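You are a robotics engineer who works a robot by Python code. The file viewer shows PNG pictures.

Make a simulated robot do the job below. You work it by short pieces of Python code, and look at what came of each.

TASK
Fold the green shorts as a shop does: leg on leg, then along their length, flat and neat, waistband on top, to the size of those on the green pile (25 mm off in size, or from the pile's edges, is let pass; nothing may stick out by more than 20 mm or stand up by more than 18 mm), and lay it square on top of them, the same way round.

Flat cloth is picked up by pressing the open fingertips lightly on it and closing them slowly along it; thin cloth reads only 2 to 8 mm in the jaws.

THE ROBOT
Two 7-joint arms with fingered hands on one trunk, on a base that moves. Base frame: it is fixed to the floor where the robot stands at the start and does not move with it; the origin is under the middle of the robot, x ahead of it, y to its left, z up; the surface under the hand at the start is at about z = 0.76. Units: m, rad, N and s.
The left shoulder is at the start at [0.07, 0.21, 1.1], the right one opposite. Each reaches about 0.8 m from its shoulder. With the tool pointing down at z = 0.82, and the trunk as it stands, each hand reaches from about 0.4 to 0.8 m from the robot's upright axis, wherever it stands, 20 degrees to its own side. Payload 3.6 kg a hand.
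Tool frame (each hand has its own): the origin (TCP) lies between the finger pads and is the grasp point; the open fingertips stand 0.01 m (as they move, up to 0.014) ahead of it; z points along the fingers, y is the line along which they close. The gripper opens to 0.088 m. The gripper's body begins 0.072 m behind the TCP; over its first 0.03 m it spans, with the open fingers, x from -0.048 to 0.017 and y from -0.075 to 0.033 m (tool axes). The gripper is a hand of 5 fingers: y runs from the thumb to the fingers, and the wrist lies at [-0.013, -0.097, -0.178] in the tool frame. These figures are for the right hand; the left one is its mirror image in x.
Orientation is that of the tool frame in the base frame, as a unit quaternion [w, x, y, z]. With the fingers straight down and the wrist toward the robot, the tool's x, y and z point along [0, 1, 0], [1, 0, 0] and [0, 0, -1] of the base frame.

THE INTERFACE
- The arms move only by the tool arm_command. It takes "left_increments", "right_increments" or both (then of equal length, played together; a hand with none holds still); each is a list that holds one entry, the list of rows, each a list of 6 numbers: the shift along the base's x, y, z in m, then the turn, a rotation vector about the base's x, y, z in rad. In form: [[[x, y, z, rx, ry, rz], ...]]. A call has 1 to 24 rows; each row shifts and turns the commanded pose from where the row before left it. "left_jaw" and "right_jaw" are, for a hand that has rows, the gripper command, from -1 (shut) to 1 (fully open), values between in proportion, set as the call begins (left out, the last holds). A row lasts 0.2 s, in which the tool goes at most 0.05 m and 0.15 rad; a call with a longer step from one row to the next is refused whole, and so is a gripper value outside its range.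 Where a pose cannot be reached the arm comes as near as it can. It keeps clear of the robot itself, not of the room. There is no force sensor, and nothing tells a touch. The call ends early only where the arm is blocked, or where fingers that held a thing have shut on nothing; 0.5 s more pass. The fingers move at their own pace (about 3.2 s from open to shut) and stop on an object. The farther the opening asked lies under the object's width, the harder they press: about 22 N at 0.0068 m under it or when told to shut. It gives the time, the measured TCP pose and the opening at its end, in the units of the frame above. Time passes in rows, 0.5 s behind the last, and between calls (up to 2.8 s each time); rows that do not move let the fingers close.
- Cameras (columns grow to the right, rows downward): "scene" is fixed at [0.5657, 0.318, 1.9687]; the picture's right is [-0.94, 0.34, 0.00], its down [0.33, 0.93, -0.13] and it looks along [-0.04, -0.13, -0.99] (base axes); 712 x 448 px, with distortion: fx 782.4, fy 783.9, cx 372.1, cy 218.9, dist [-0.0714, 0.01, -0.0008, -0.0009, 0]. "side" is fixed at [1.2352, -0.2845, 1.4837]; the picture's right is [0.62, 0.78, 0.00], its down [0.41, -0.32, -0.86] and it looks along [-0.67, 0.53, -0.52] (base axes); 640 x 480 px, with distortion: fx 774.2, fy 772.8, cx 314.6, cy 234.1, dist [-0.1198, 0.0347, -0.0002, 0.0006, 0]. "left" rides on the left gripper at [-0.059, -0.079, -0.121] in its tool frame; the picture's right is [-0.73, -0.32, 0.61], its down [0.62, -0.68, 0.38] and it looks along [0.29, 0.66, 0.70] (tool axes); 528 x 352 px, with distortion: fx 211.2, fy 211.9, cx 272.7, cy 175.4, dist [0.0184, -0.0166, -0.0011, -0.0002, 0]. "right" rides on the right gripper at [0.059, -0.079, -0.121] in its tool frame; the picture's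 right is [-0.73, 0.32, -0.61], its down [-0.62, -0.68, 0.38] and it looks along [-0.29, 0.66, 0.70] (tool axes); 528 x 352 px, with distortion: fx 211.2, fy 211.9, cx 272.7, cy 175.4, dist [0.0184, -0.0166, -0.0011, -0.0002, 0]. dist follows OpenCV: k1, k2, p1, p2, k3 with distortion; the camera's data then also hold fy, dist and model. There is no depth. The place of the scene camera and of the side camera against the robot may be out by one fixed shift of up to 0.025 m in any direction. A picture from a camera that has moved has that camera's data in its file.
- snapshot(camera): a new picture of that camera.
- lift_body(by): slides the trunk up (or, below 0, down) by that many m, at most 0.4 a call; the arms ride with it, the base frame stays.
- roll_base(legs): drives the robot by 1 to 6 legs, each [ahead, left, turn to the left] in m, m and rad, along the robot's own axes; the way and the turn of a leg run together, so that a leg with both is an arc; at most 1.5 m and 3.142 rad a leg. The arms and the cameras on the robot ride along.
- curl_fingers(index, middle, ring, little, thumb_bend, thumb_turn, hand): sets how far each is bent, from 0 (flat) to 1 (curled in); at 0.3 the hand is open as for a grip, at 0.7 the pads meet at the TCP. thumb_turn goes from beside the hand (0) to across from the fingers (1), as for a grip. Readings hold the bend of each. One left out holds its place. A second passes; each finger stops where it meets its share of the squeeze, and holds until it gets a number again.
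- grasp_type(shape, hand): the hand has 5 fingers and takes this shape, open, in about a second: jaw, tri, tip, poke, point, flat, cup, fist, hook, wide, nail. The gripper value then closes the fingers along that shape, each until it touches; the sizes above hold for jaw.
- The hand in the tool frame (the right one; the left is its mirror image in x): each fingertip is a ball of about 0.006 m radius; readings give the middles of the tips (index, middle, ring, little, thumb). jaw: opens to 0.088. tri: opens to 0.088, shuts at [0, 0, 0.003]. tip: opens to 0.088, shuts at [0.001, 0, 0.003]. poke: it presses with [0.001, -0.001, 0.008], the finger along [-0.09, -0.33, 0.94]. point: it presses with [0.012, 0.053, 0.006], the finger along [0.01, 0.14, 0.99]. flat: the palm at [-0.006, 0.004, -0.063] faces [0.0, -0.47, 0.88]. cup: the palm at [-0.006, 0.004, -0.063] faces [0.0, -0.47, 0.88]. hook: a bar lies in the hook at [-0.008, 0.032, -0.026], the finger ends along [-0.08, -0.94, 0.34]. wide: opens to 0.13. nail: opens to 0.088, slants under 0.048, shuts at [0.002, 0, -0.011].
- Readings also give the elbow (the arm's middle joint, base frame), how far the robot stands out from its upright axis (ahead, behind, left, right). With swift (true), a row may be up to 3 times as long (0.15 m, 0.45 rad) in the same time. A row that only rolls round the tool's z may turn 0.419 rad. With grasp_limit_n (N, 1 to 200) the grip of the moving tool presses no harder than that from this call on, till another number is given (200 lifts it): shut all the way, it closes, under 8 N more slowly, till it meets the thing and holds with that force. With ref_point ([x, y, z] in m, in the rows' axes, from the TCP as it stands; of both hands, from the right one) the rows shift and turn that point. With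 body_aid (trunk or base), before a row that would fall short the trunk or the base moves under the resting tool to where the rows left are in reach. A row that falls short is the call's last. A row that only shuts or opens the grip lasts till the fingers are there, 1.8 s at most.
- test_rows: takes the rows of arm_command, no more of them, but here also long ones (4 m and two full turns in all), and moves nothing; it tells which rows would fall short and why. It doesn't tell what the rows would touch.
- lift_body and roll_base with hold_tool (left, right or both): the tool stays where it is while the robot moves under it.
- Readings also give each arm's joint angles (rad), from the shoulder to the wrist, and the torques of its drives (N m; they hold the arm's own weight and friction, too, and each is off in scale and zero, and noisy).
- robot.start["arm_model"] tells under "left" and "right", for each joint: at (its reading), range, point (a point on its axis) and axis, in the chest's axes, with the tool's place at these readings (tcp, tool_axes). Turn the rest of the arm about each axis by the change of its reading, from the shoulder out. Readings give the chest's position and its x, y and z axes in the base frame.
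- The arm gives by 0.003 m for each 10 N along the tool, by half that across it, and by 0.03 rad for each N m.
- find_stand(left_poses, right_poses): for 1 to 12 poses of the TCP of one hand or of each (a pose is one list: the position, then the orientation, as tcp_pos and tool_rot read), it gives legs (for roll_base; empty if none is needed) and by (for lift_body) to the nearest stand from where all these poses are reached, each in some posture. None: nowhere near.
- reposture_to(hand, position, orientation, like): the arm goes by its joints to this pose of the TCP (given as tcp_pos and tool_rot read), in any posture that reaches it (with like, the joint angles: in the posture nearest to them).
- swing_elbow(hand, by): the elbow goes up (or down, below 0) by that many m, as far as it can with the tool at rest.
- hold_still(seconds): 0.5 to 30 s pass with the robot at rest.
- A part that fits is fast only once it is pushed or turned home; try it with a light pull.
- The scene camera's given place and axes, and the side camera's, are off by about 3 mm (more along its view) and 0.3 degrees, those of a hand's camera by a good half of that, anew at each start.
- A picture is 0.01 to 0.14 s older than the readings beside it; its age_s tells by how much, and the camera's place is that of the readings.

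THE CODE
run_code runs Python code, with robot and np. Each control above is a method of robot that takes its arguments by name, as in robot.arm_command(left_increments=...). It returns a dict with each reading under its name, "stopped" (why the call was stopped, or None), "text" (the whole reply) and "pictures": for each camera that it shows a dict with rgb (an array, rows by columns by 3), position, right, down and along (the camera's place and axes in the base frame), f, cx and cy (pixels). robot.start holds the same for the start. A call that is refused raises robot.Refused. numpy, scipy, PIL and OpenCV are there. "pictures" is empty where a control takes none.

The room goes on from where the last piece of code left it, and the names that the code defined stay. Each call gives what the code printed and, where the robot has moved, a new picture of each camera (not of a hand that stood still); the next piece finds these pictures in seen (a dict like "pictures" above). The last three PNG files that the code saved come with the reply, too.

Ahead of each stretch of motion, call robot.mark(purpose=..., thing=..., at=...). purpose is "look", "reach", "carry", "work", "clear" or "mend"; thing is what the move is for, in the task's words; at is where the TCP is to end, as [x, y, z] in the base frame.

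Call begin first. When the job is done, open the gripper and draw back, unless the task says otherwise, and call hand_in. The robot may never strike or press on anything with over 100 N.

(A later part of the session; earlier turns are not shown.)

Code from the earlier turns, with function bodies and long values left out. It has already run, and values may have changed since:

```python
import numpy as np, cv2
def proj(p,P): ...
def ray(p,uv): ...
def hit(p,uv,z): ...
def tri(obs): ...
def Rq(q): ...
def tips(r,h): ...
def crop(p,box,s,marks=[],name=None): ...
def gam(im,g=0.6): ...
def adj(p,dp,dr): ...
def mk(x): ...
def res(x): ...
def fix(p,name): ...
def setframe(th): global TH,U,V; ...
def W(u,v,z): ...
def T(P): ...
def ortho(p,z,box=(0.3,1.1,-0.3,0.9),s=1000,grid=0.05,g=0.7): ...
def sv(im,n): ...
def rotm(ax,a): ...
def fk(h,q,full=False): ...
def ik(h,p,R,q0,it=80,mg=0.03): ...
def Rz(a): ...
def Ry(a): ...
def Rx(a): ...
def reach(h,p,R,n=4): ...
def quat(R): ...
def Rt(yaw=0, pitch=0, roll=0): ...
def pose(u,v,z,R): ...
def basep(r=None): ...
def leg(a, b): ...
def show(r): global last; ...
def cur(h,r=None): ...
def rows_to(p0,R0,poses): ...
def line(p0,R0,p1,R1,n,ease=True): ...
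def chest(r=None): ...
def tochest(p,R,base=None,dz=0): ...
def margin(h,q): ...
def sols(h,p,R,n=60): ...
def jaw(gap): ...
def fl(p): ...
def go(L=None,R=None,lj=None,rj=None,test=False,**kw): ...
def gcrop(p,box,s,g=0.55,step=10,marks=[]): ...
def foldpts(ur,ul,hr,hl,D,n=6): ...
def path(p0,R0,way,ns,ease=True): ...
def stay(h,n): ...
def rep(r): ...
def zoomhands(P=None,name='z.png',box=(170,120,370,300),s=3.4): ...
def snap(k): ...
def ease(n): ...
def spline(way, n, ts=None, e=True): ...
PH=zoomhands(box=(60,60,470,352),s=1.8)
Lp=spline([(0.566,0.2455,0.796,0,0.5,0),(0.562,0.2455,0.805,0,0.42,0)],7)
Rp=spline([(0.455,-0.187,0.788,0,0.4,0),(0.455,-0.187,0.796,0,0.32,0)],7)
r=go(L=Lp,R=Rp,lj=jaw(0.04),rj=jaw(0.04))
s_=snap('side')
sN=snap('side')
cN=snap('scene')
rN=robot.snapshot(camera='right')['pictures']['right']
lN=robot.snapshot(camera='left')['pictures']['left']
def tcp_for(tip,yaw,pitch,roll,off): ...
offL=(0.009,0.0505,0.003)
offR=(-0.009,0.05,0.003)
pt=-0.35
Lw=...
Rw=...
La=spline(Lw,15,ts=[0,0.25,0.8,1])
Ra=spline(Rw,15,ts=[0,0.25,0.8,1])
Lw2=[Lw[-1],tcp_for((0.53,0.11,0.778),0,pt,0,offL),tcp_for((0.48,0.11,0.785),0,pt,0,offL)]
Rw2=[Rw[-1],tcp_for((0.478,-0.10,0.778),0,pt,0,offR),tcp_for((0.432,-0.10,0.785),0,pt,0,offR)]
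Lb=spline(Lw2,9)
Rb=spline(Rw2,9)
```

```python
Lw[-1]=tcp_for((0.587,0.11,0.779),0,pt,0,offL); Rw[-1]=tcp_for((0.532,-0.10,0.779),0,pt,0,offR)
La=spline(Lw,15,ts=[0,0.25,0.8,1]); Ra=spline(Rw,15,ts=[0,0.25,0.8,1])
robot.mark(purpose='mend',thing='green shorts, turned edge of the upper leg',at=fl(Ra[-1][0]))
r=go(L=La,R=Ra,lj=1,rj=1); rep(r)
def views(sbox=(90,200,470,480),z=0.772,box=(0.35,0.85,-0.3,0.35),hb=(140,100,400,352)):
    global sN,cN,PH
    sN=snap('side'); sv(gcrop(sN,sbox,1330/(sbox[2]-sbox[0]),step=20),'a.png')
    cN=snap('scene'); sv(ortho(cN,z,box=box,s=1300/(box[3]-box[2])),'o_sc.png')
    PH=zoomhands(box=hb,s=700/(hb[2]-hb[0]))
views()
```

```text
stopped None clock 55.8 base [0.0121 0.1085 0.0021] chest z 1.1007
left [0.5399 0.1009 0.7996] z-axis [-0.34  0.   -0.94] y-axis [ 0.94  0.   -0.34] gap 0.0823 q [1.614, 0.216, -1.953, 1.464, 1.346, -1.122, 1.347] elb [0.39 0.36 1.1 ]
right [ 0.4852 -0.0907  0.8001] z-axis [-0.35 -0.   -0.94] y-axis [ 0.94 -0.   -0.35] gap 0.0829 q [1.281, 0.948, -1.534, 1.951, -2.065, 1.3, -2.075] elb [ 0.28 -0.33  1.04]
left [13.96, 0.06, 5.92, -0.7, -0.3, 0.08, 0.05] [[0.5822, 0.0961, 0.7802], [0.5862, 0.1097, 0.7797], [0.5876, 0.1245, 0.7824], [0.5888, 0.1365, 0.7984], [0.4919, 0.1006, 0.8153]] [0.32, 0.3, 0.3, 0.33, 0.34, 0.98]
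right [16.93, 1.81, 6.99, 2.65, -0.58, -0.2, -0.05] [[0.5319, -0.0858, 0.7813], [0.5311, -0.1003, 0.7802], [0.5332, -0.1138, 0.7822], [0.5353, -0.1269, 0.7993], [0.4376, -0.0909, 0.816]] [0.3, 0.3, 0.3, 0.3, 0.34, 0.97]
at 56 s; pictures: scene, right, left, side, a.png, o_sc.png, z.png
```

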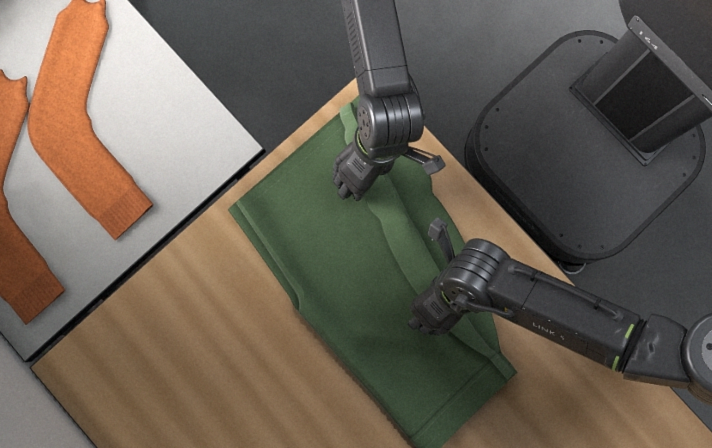

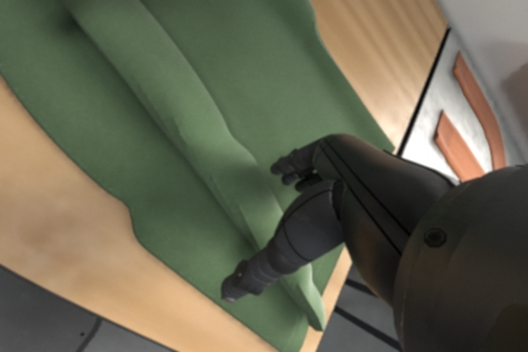

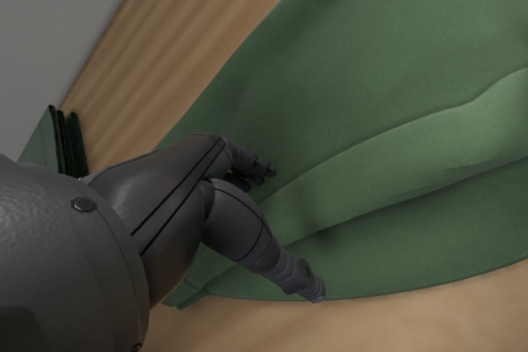

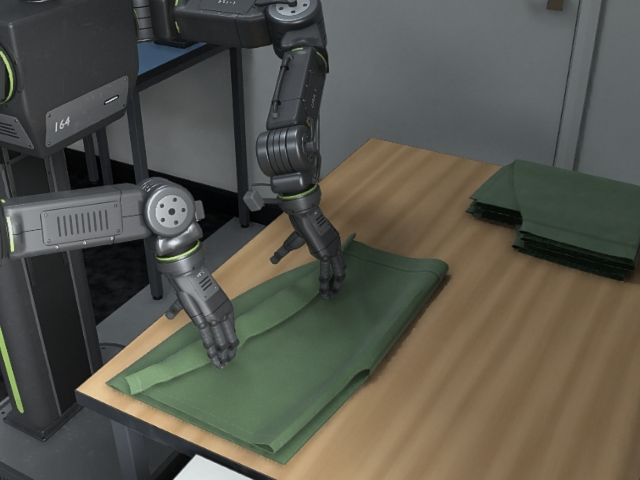

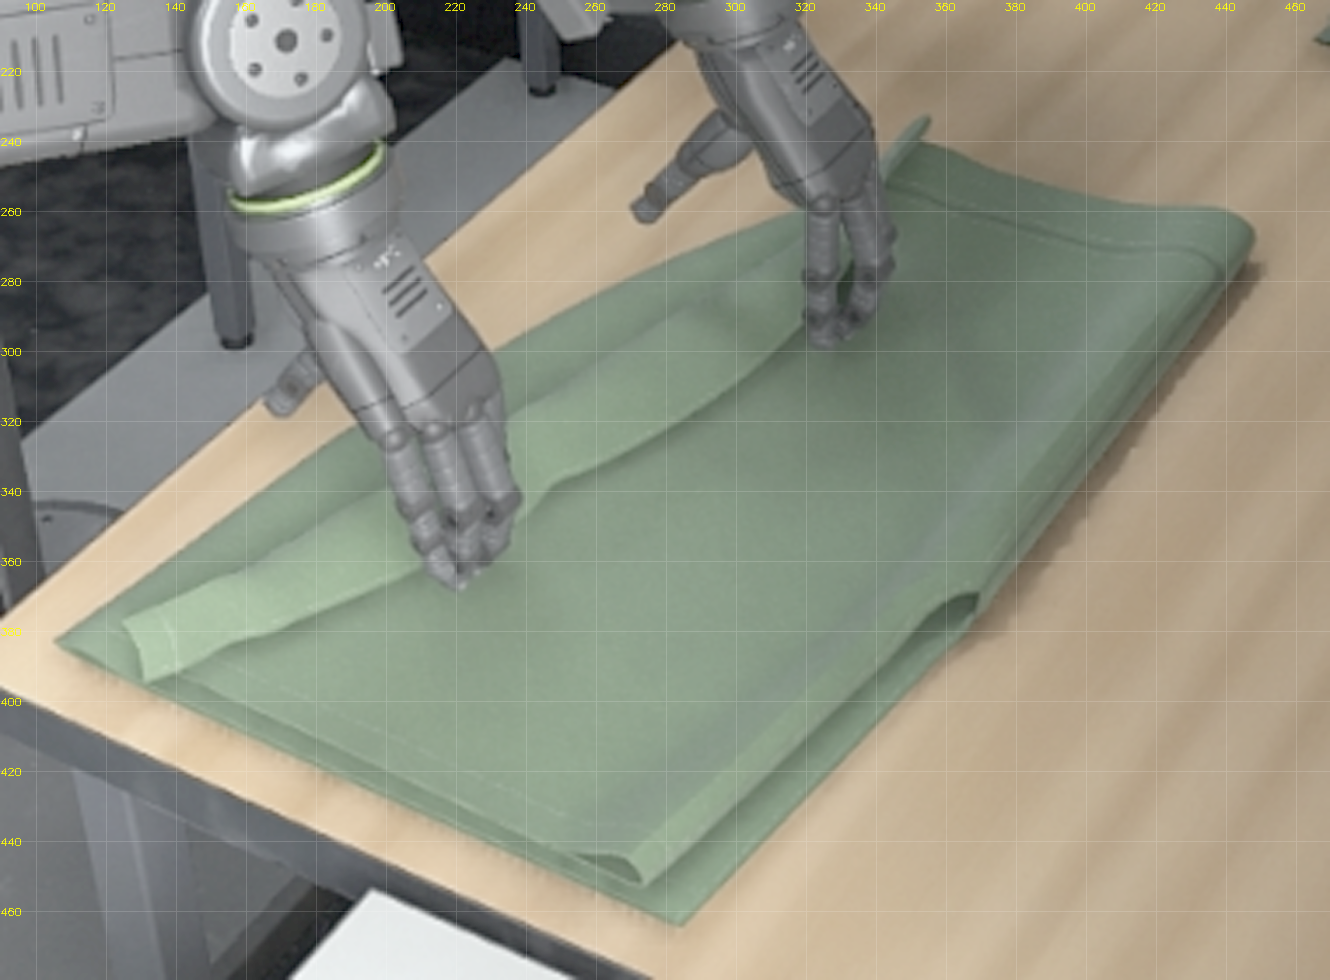

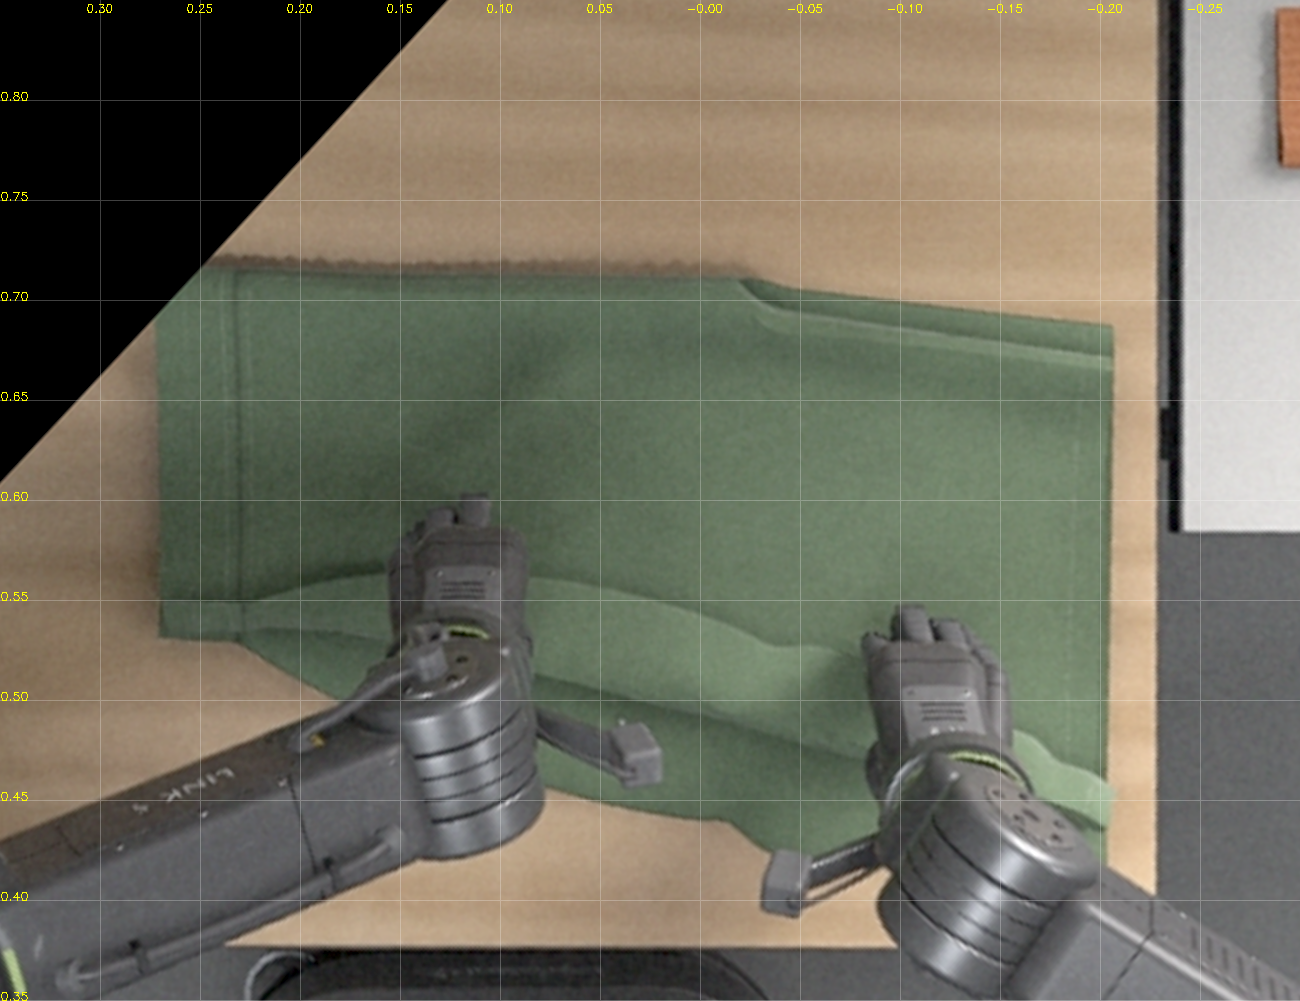

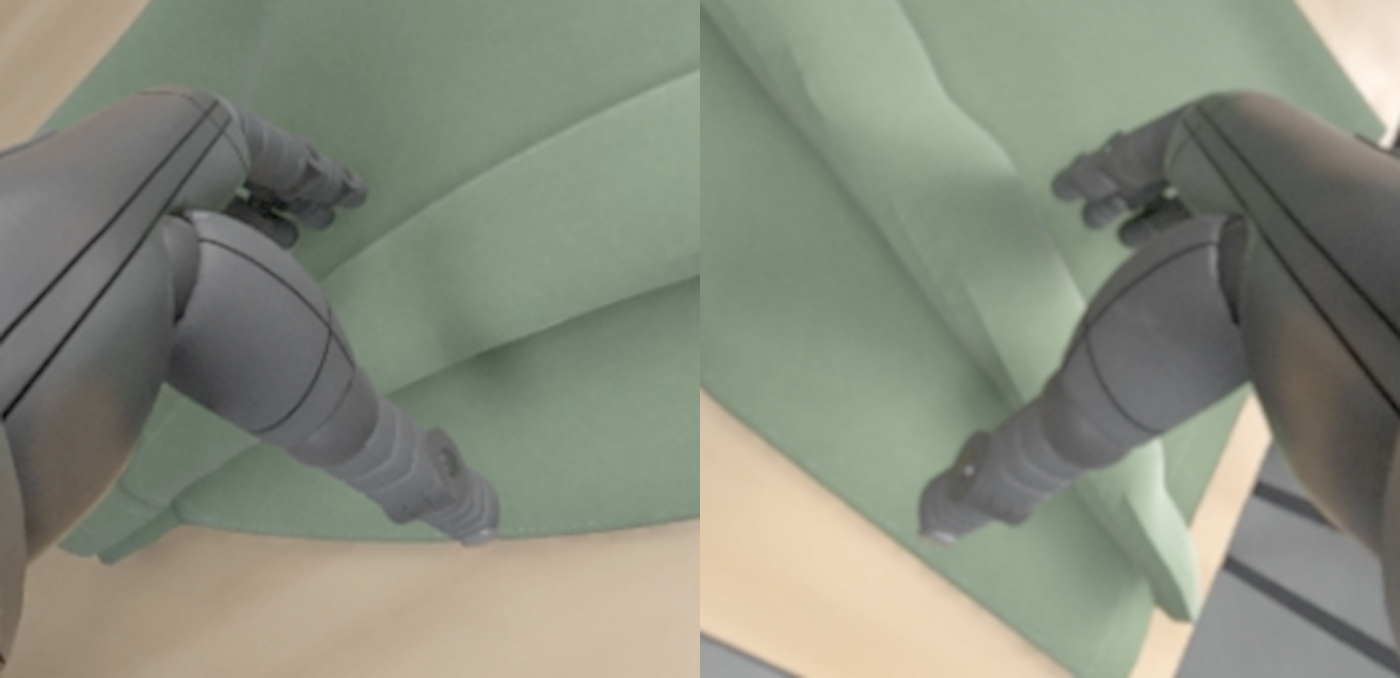

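```python
Lw2=[Lw[-1],tcp_for((0.565,0.11,0.777),0,pt,0,offL),tcp_for((0.515,0.11,0.779),0,pt,0,offL)]
Rw2=[Rw[-1],tcp_for((0.51,-0.10,0.777),0,pt,0,offR),tcp_for((0.462,-0.10,0.779),0,pt,0,offR)]
Lb=spline(Lw2,8,ts=[0,0.3,1]); Rb=spline(Rw2,8,ts=[0,0.3,1])
robot.mark(purpose='mend',thing='green shorts, turned edge of the upper leg',at=fl(Rb[-1][0]))
r=go(L=Lb,R=Rb); rep(r); views()
```

```text
stopped None clock 58.0 base [0.0121 0.1085 0.0021] chest z 1.1002
left [0.4676 0.1004 0.7987] z-axis [-0.34  0.   -0.94] y-axis [ 0.94  0.   -0.34] gap 0.0823 q [1.644, 0.278, -1.972, 1.778, 1.239, -1.178, 1.613] elb [0.38 0.38 1.11]
right [ 0.4154 -0.0898  0.8003] z-axis [-0.34 -0.   -0.94] y-axis [ 0.94 -0.   -0.34] gap 0.0829 q [1.377, 1.07, -1.71, 2.225, -2.124, 1.285, -1.887] elb [ 0.25 -0.36  1.06]
left [13.02, -0.02, 6.22, -0.1, -0.15, -0.07, 0.01] [[0.5099, 0.0956, 0.7793], [0.5138, 0.1092, 0.7788], [0.5153, 0.124, 0.7815], [0.5165, 0.1361, 0.7975], [0.4195, 0.1001, 0.8144]] [0.32, 0.3, 0.3, 0.33, 0.34, 0.98]
right [13.34, 1.61, 6.29, 3.17, -0.46, -0.08, -0.11] [[0.4621, -0.0849, 0.7816], [0.4613, -0.0994, 0.7806], [0.4634, -0.1129, 0.7825], [0.4655, -0.126, 0.7996], [0.3677, -0.09, 0.8161]] [0.3, 0.3, 0.3, 0.3, 0.34, 0.97]
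at 58 s; pictures: scene, right, left, side, a.png, o_sc.png, z.png
```

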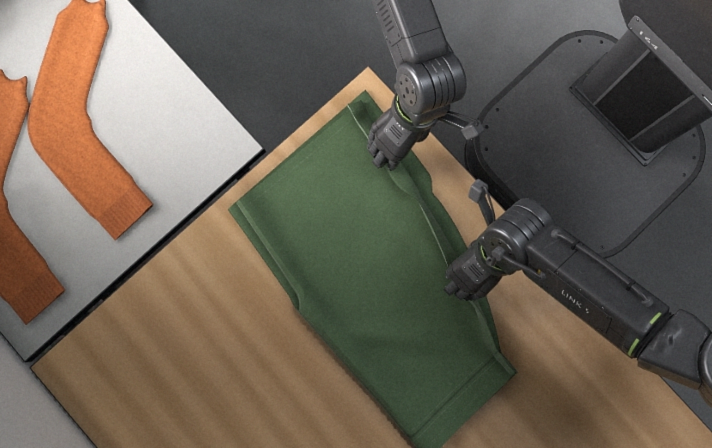

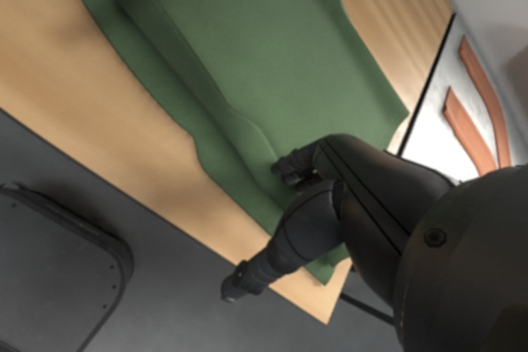

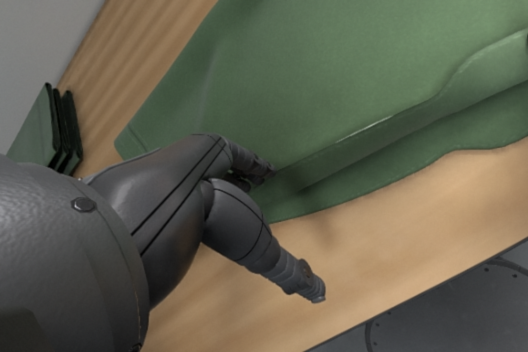

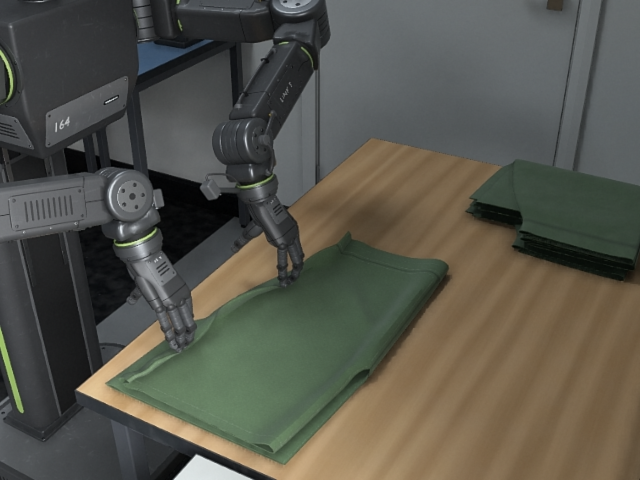

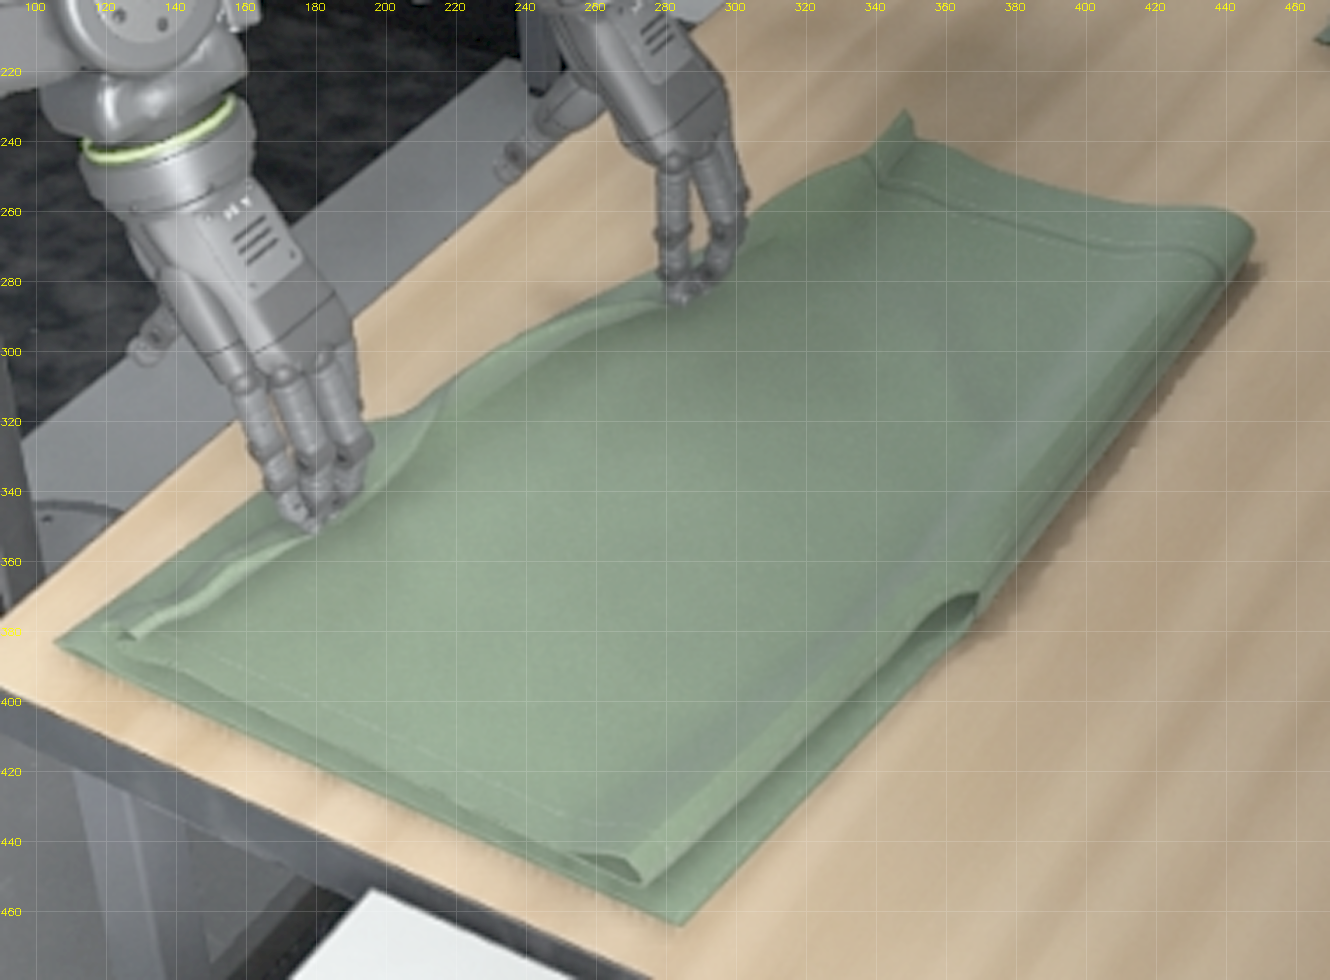

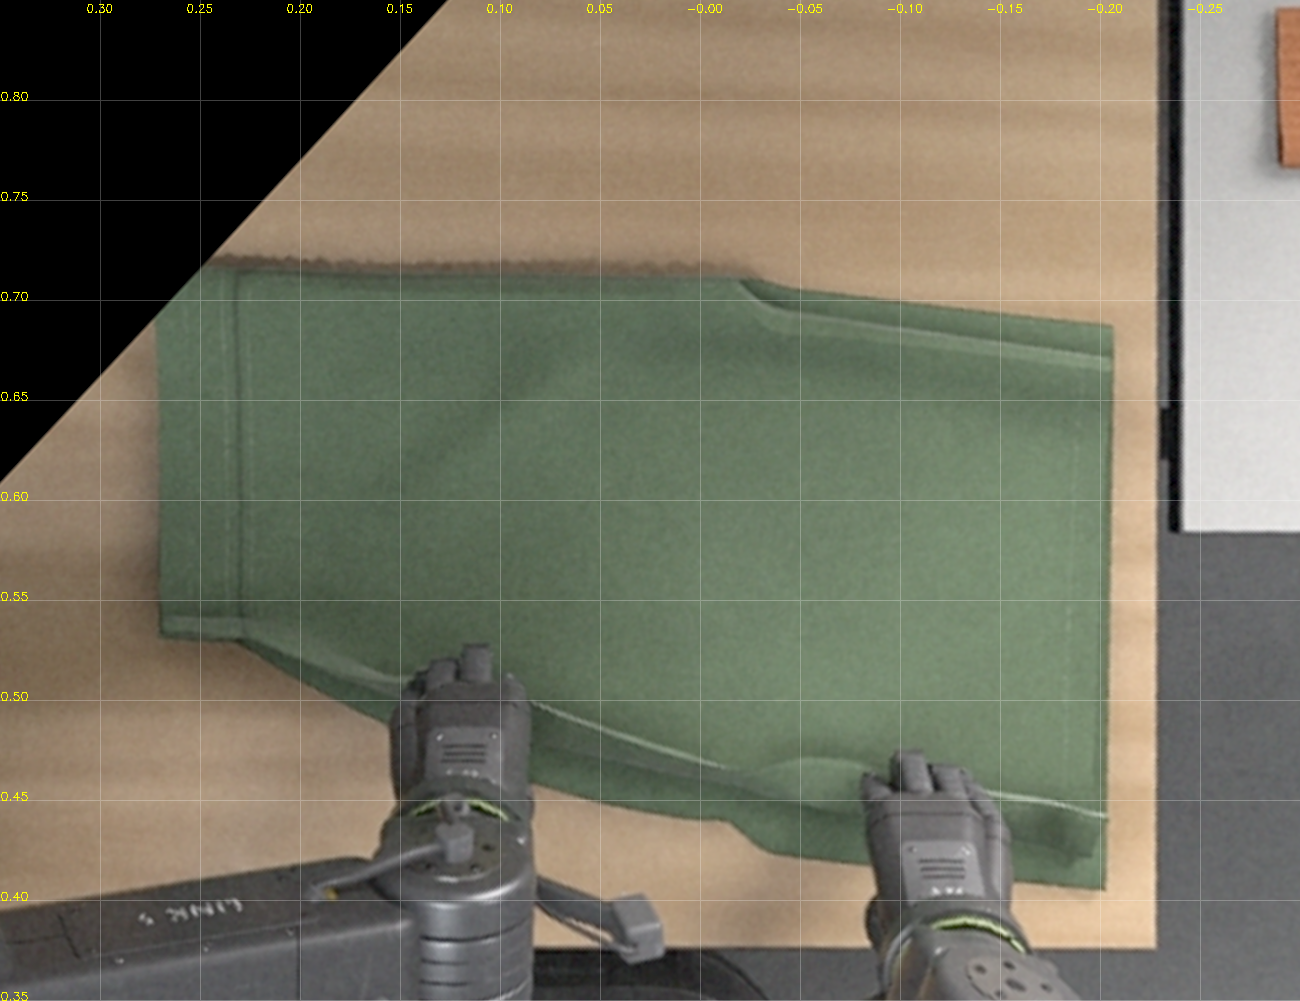

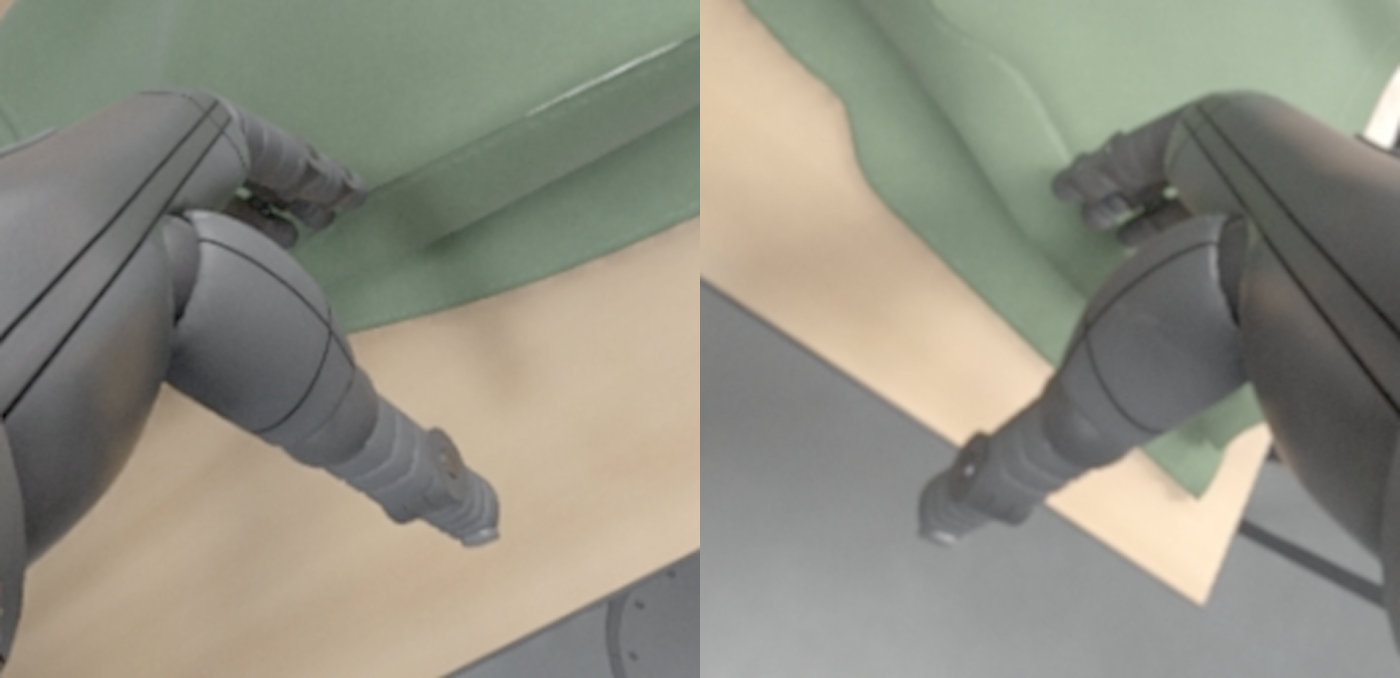

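```python
Lw3=[Lw2[-1],tcp_for((0.475,0.11,0.782),0,pt,0,offL)]
Rw3=[Rw2[-1],tcp_for((0.422,-0.10,0.782),0,pt,0,offR)]
Lb=spline(Lw3,5); Rb=spline(Rw3,5)
t=go(L=Lb,R=Rb,test=True)
if 'every row' in t['text']:
    r=go(L=Lb,R=Rb); rep(r); views()
```

```text
every row is in reach
left fingertips at the last pose, as now bent (base frame): [[0.394, 0.274, 0.783], [0.391, 0.288, 0.782], [0.388, 0.301, 0.784], [0.383, 0.313, 0.8], [0.309, 0.243, 0.818]]
right fingertips at the last pose, as now bent (base frame): [[0.421, 0.088, 0.784], [0.426, 0.075, 0.783], [0.434, 0.063, 0.785], [0.441, 0.052, 0.801], [0.337, 0.047, 0.819]]
stopped None clock 59.6 base [0.0121 0.1085 0.0021] chest z 1.1009
left [0.4274 0.1008 0.8024] z-axis [-0.34  0.   -0.94] y-axis [ 0.94  0.   -0.34] gap 0.0823 q [1.663, 0.291, -1.984, 1.932, 1.197, -1.215, 1.751] elb [0.38 0.38 1.12]
right [ 0.3755 -0.0898  0.8033] z-axis [-0.34 -0.   -0.94] y-axis [ 0.94 -0.   -0.34] gap 0.0829 q [1.415, 1.131, -1.789, 2.372, -2.176, 1.3, -1.791] elb [ 0.24 -0.37  1.07]
left [12.89, 0.77, 6.17, 0.16, -0.17, -0.13, 0.03] [[0.4697, 0.0959, 0.783], [0.4736, 0.1095, 0.7825], [0.4752, 0.1243, 0.7852], [0.4763, 0.1364, 0.8012], [0.3793, 0.1006, 0.8181]] [0.32, 0.3, 0.3, 0.33, 0.34, 0.98]
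right [13.0, 0.81, 5.38, 3.33, -0.44, -0.04, -0.11] [[0.4222, -0.0849, 0.7846], [0.4214, -0.0994, 0.7836], [0.4235, -0.1129, 0.7855], [0.4256, -0.126, 0.8026], [0.3278, -0.09, 0.8191]] [0.3, 0.3, 0.3, 0.3, 0.34, 0.97]
at 60 s; pictures: scene, right, left, side, a.png, o_sc.png, z.png
```

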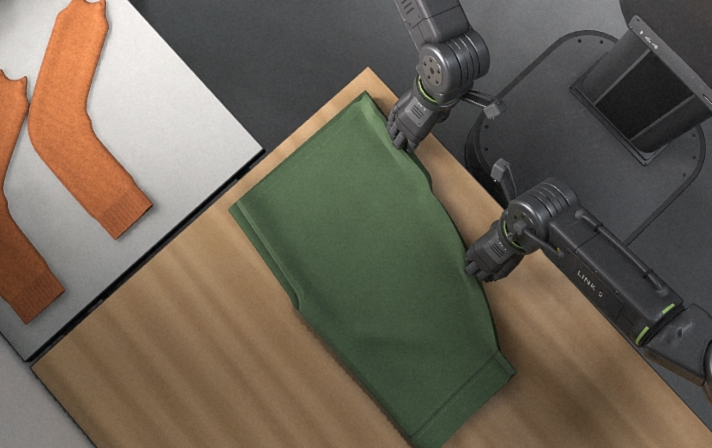

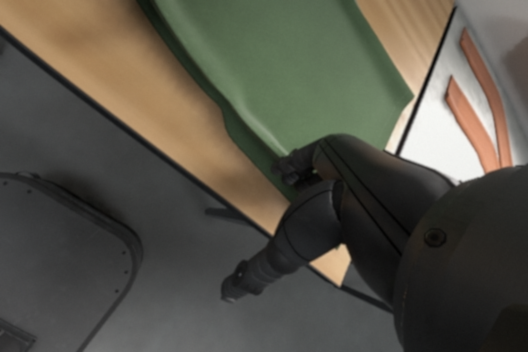

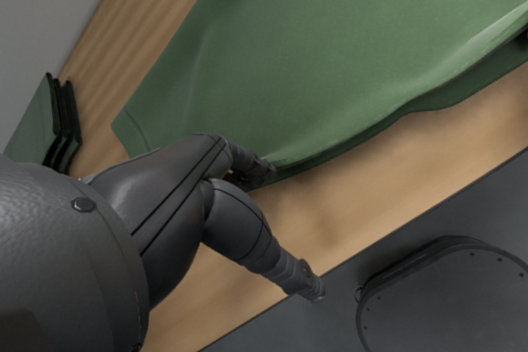

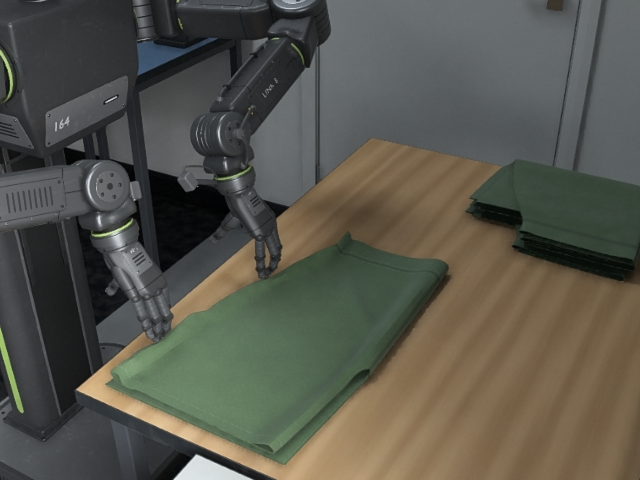

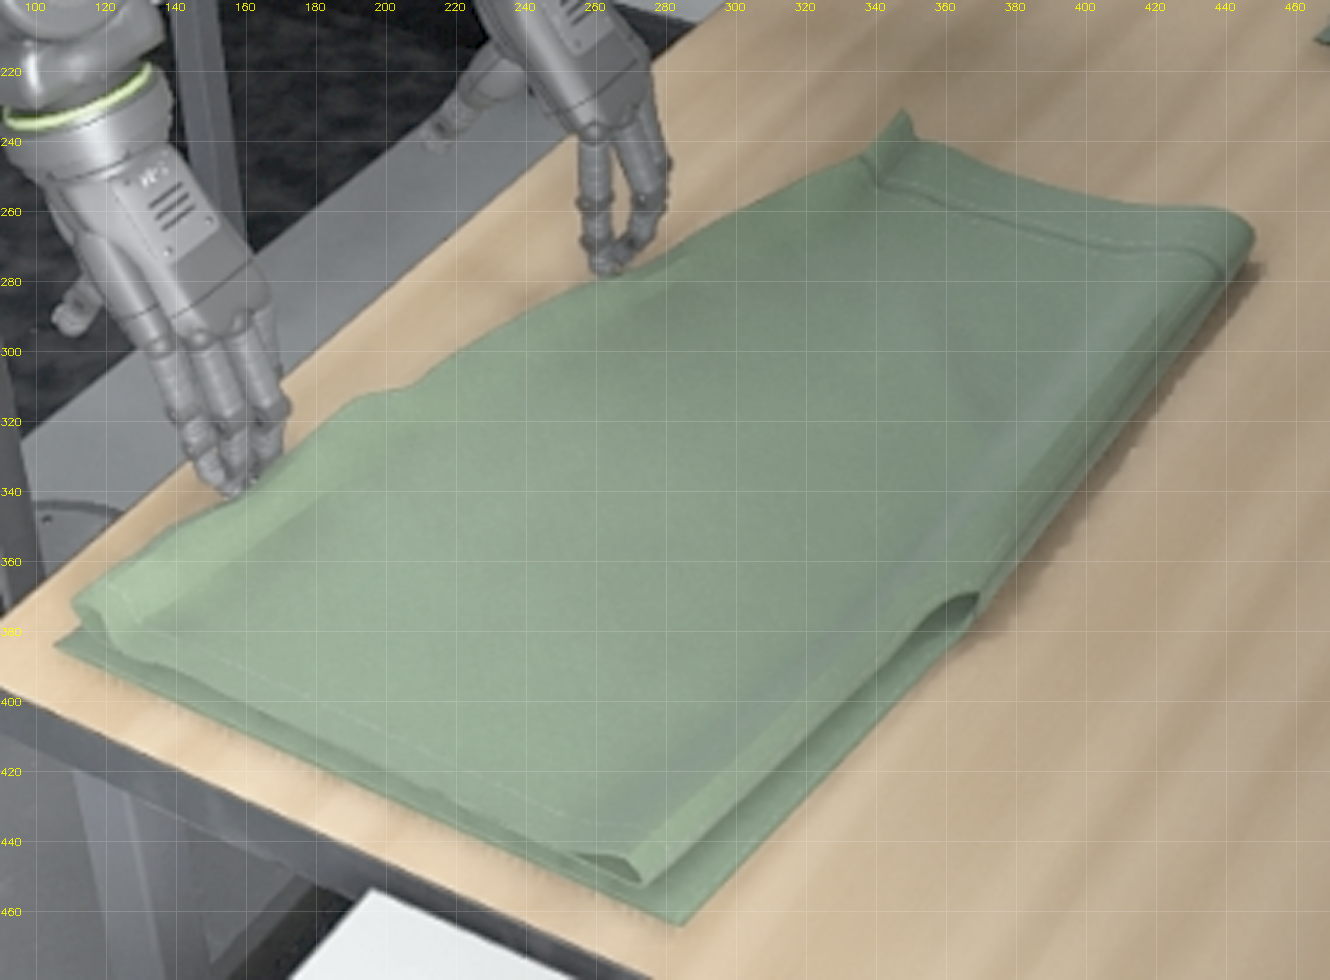

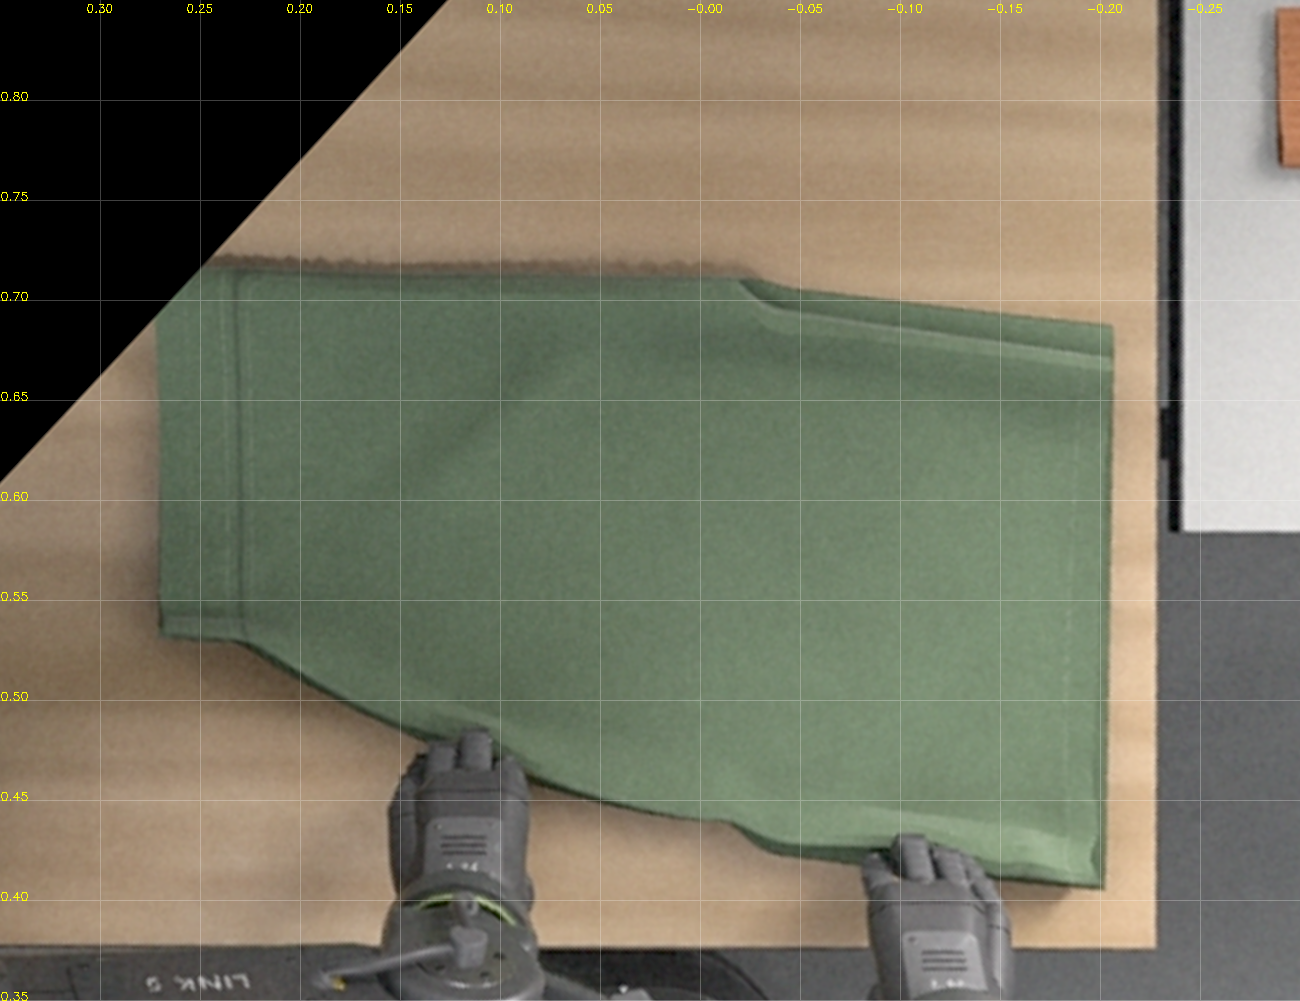

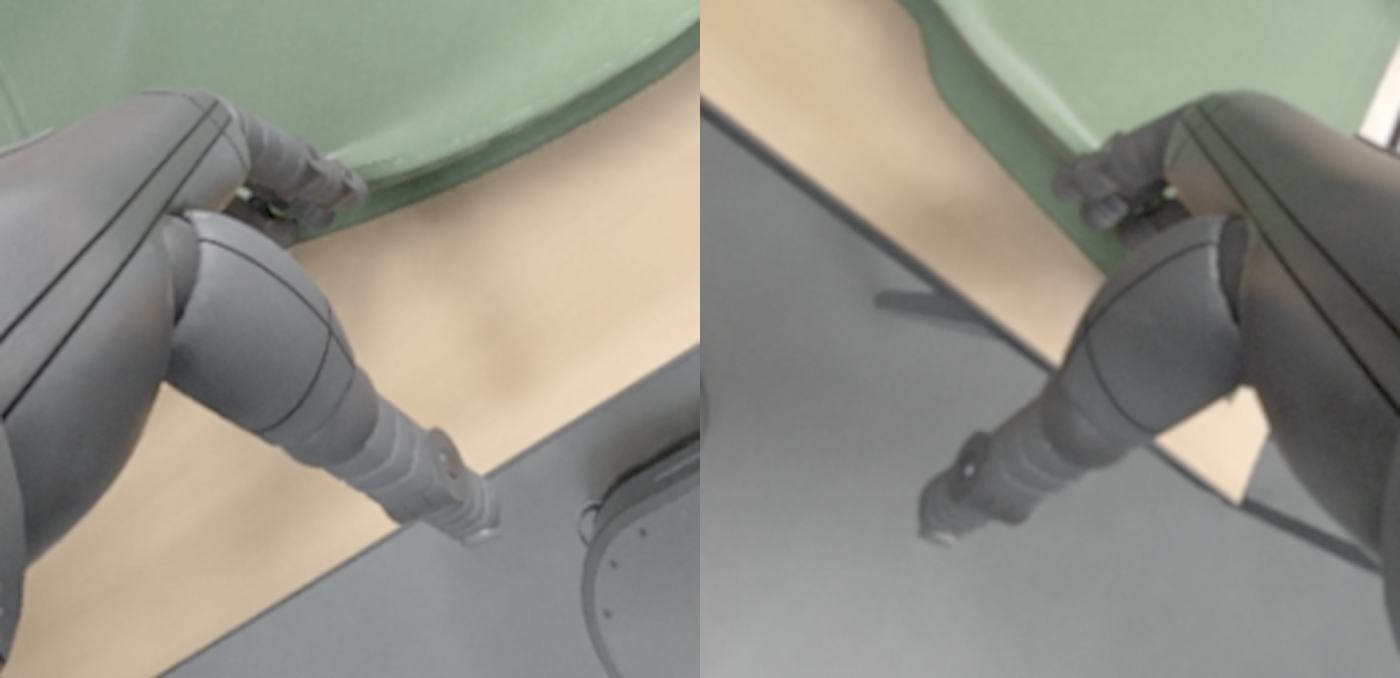

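```python
def hitv(p,uv,v):
    d=ray(p,uv); t=(v-p['position']@V)/(d@V); return T(p['position']+t*d)
def hitu(p,uv,u):
    d=ray(p,uv); t=(u-p['position']@U)/(d@U); return T(p['position']+t*d)
sv(gcrop(sN,(320,220,470,310),9,step=10),'a.png'); sv(gcrop(sN,(95,300,235,410),9,step=10),'b.png')
for uv in [(348.5,231.5),(351,240),(360,241.5),(380,250),(400,255),(420,258),(438,258.5),(445,261),(448,267)]: print(uv,np.round(hitv(sN,uv,0.27),4))
for uv in [(110.5,372),(116,370.5),(120,378),(130,385),(106,383.5)]: print(uv,np.round(hitv(sN,uv,-0.199),4))
for uv in [(367,368),(368,378),(360,369),(350,374)]: print(uv,np.round(hitv(sN,uv,-0.022),4))
print(np.round(hitv(sN,(193,312),-0.04),4),np.round(hitv(sN,(208,309),-0.015),4))
```

```text
(348.5, 231.5) [0.5354 0.27   0.791 ]
(351, 240) [0.5405 0.27   0.7755]
(360, 241.5) [0.5574 0.27   0.7774]
(380, 250) [0.5949 0.27   0.7715]
(400, 255) [0.6313 0.27   0.7726]
(420, 258) [0.6666 0.27   0.7774]
(438, 258.5) [0.6974 0.27   0.7859]
(445, 261) [0.7095 0.27   0.7848]
(448, 267) [0.7156 0.27   0.775 ]
(110.5, 372) [ 0.4163 -0.199   0.7882]
(116, 370.5) [ 0.4272 -0.199   0.7955]
(120, 378) [ 0.432  -0.199   0.7845]
(130, 385) [ 0.4482 -0.199   0.7793]
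(106, 383.5) [ 0.4032 -0.199   0.762 ]
(367, 368) [ 0.7076 -0.022   0.7815]
(368, 378) [ 0.7098 -0.022   0.7646]
(360, 369) [ 0.6974 -0.022   0.7756]
(350, 374) [ 0.6828 -0.022   0.7605]
[ 0.4362 -0.04    0.79  ] [ 0.4446 -0.015   0.782 ]
at 60 s; pictures: a.png, b.png
```

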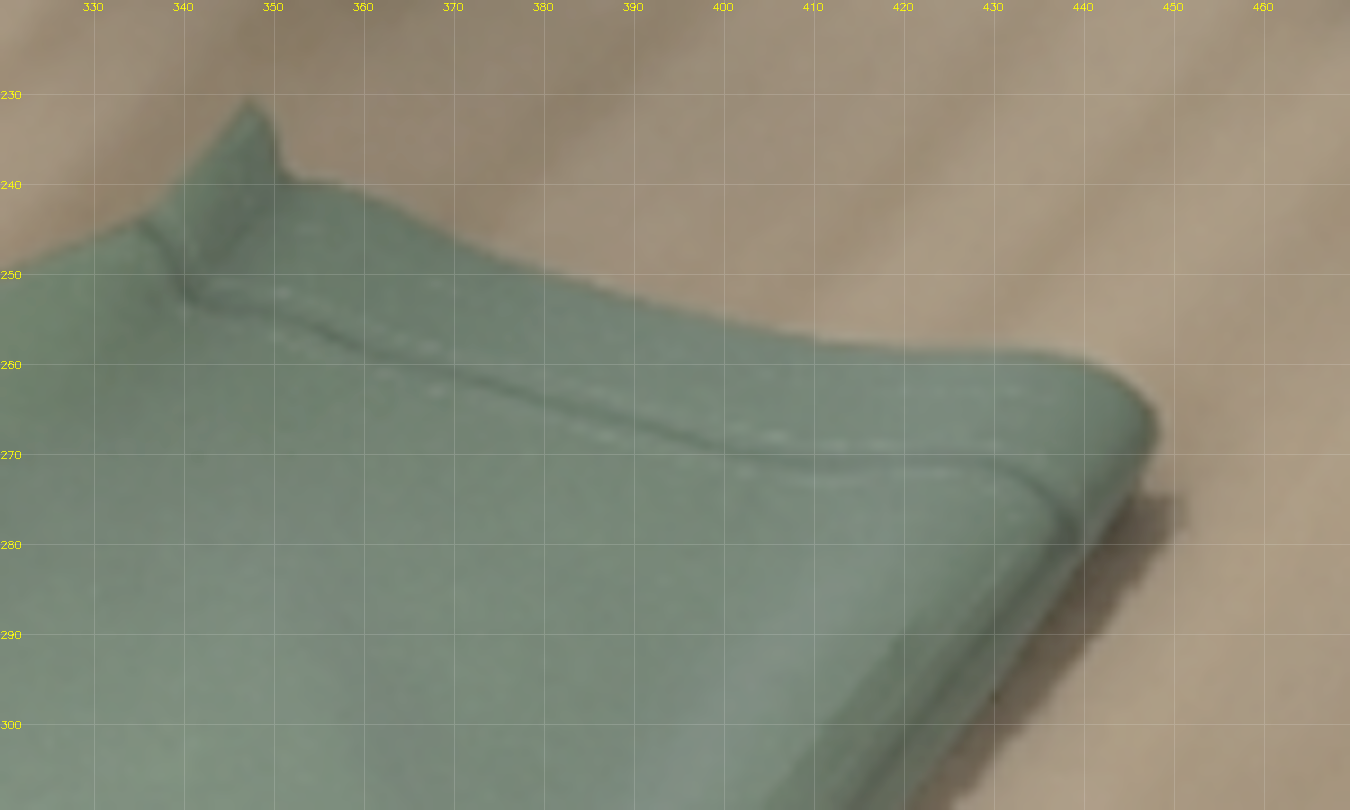

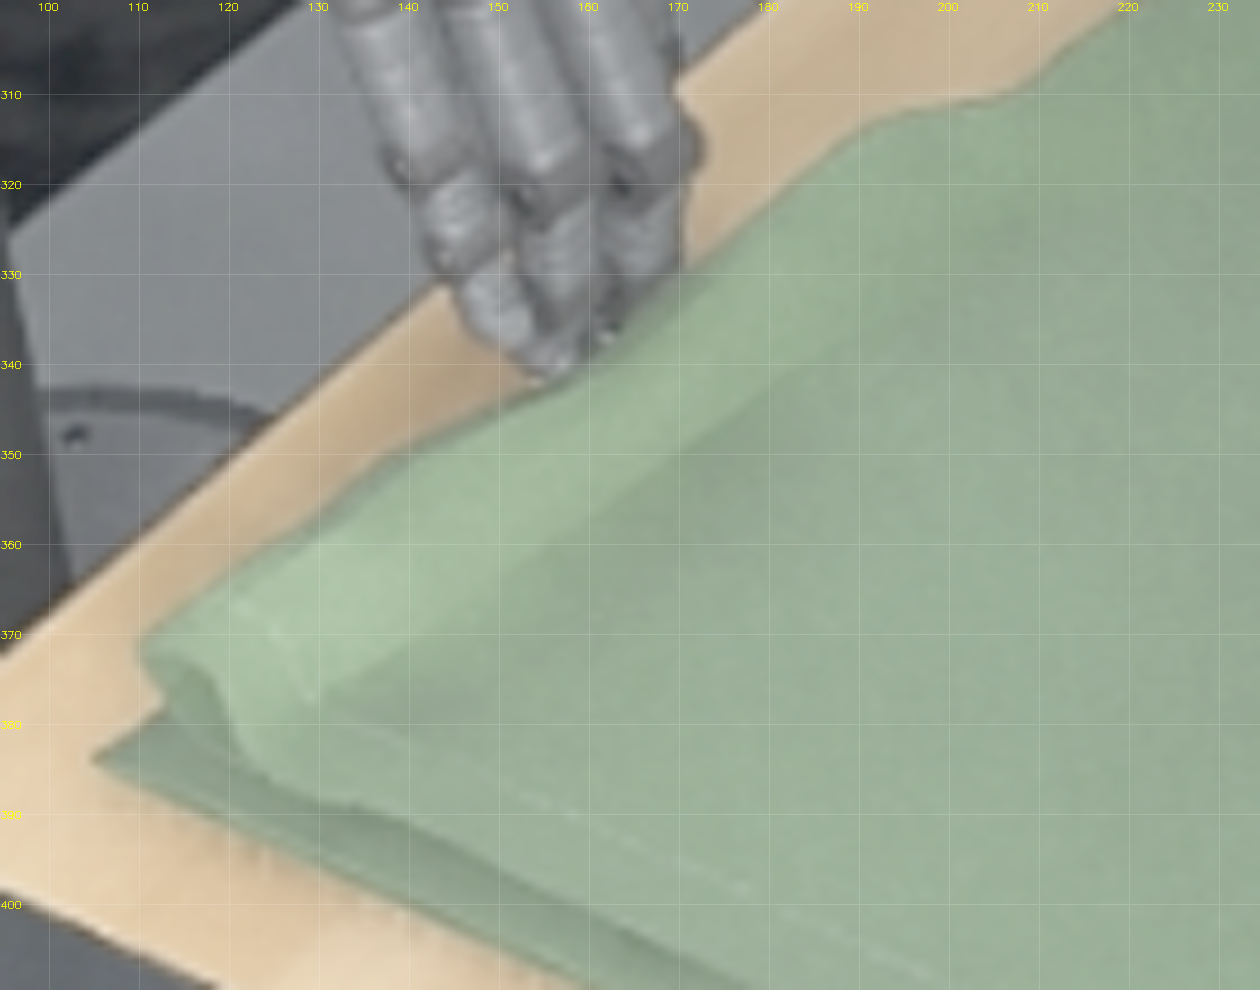

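```python
def tl_(tip,p=pt): return tcp_for(tip,0,p,0,offL)
def tr_(tip,p=pt): return tcp_for(tip,0,p,0,offR)
Lw4=[Lw3[-1],tl_((0.478,0.125,0.812)),tl_((0.53,0.21,0.825)),tl_((0.558,0.25,0.808)),tl_((0.554,0.25,0.788)),tl_((0.530,0.25,0.782)),tl_((0.524,0.25,0.782)),tl_((0.53,0.265,0.82))]
Rw4=[Rw3[-1],tr_((0.42,-0.115,0.808)),tr_((0.432,-0.182,0.806)),tr_((0.418,-0.185,0.781)),tr_((0.427,-0.07,0.781)),tr_((0.448,-0.005,0.781)),tr_((0.458,0.045,0.782)),tr_((0.47,0.06,0.82))]
Lb=spline(Lw4,24,ts=[0,0.12,0.32,0.47,0.6,0.78,0.86,1],e=False); Rb=spline(Rw4,24,ts=[0,0.09,0.23,0.35,0.6,0.76,0.88,1],e=False)
t=go(L=Lb,R=Rb,test=True)
if 'every row' in t['text']:
    robot.mark(purpose='work',thing='green shorts, smoothing the outer edge',at=fl(Rb[-1][0]))
    r=go(L=Lb,R=Rb); rep(r); views()
```

```text
every row is in reach
left fingertips at the last pose, as now bent (base frame): [[0.384, 0.438, 0.821], [0.381, 0.452, 0.82], [0.377, 0.465, 0.823], [0.373, 0.477, 0.838], [0.299, 0.407, 0.856]]
right fingertips at the last pose, as now bent (base frame): [[0.402, 0.254, 0.822], [0.407, 0.241, 0.821], [0.415, 0.229, 0.823], [0.422, 0.218, 0.839], [0.318, 0.213, 0.857]]
stopped None clock 65.4 base [0.0121 0.1085 0.0021] chest z 1.0994
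left [0.4824 0.2568 0.84  ] z-axis [-0.34 -0.   -0.94] y-axis [ 0.94  0.   -0.34] gap 0.0823 q [1.822, 0.744, -2.07, 1.983, 1.306, -1.105, 1.311] elb [0.32 0.51 1.15]
right [0.4231 0.0712 0.8417] z-axis [-0.35 -0.   -0.94] y-axis [ 0.94  0.   -0.35] gap 0.0829 q [1.806, 0.456, -2.012, 2.086, -1.862, 1.196, -1.445] elb [ 0.36 -0.21  1.15]
left [11.42, -1.23, 6.06, -0.43, -0.23, 0.06, 0.0] [[0.5247, 0.2521, 0.8206], [0.5286, 0.2657, 0.8201], [0.5301, 0.2805, 0.8227], [0.5312, 0.2926, 0.8387], [0.4344, 0.2565, 0.8557]] [0.32, 0.3, 0.3, 0.33, 0.34, 0.98]
right [17.04, 0.83, 6.29, 0.02, -0.66, -0.08, -0.11] [[0.4697, 0.0762, 0.8228], [0.4689, 0.0617, 0.8218], [0.471, 0.0482, 0.8237], [0.4732, 0.0351, 0.8408], [0.3749, 0.0718, 0.8585]] [0.3, 0.3, 0.3, 0.3, 0.34, 0.97]
at 65 s; pictures: scene, right, left, side, a.png, o_sc.png, z.png
```

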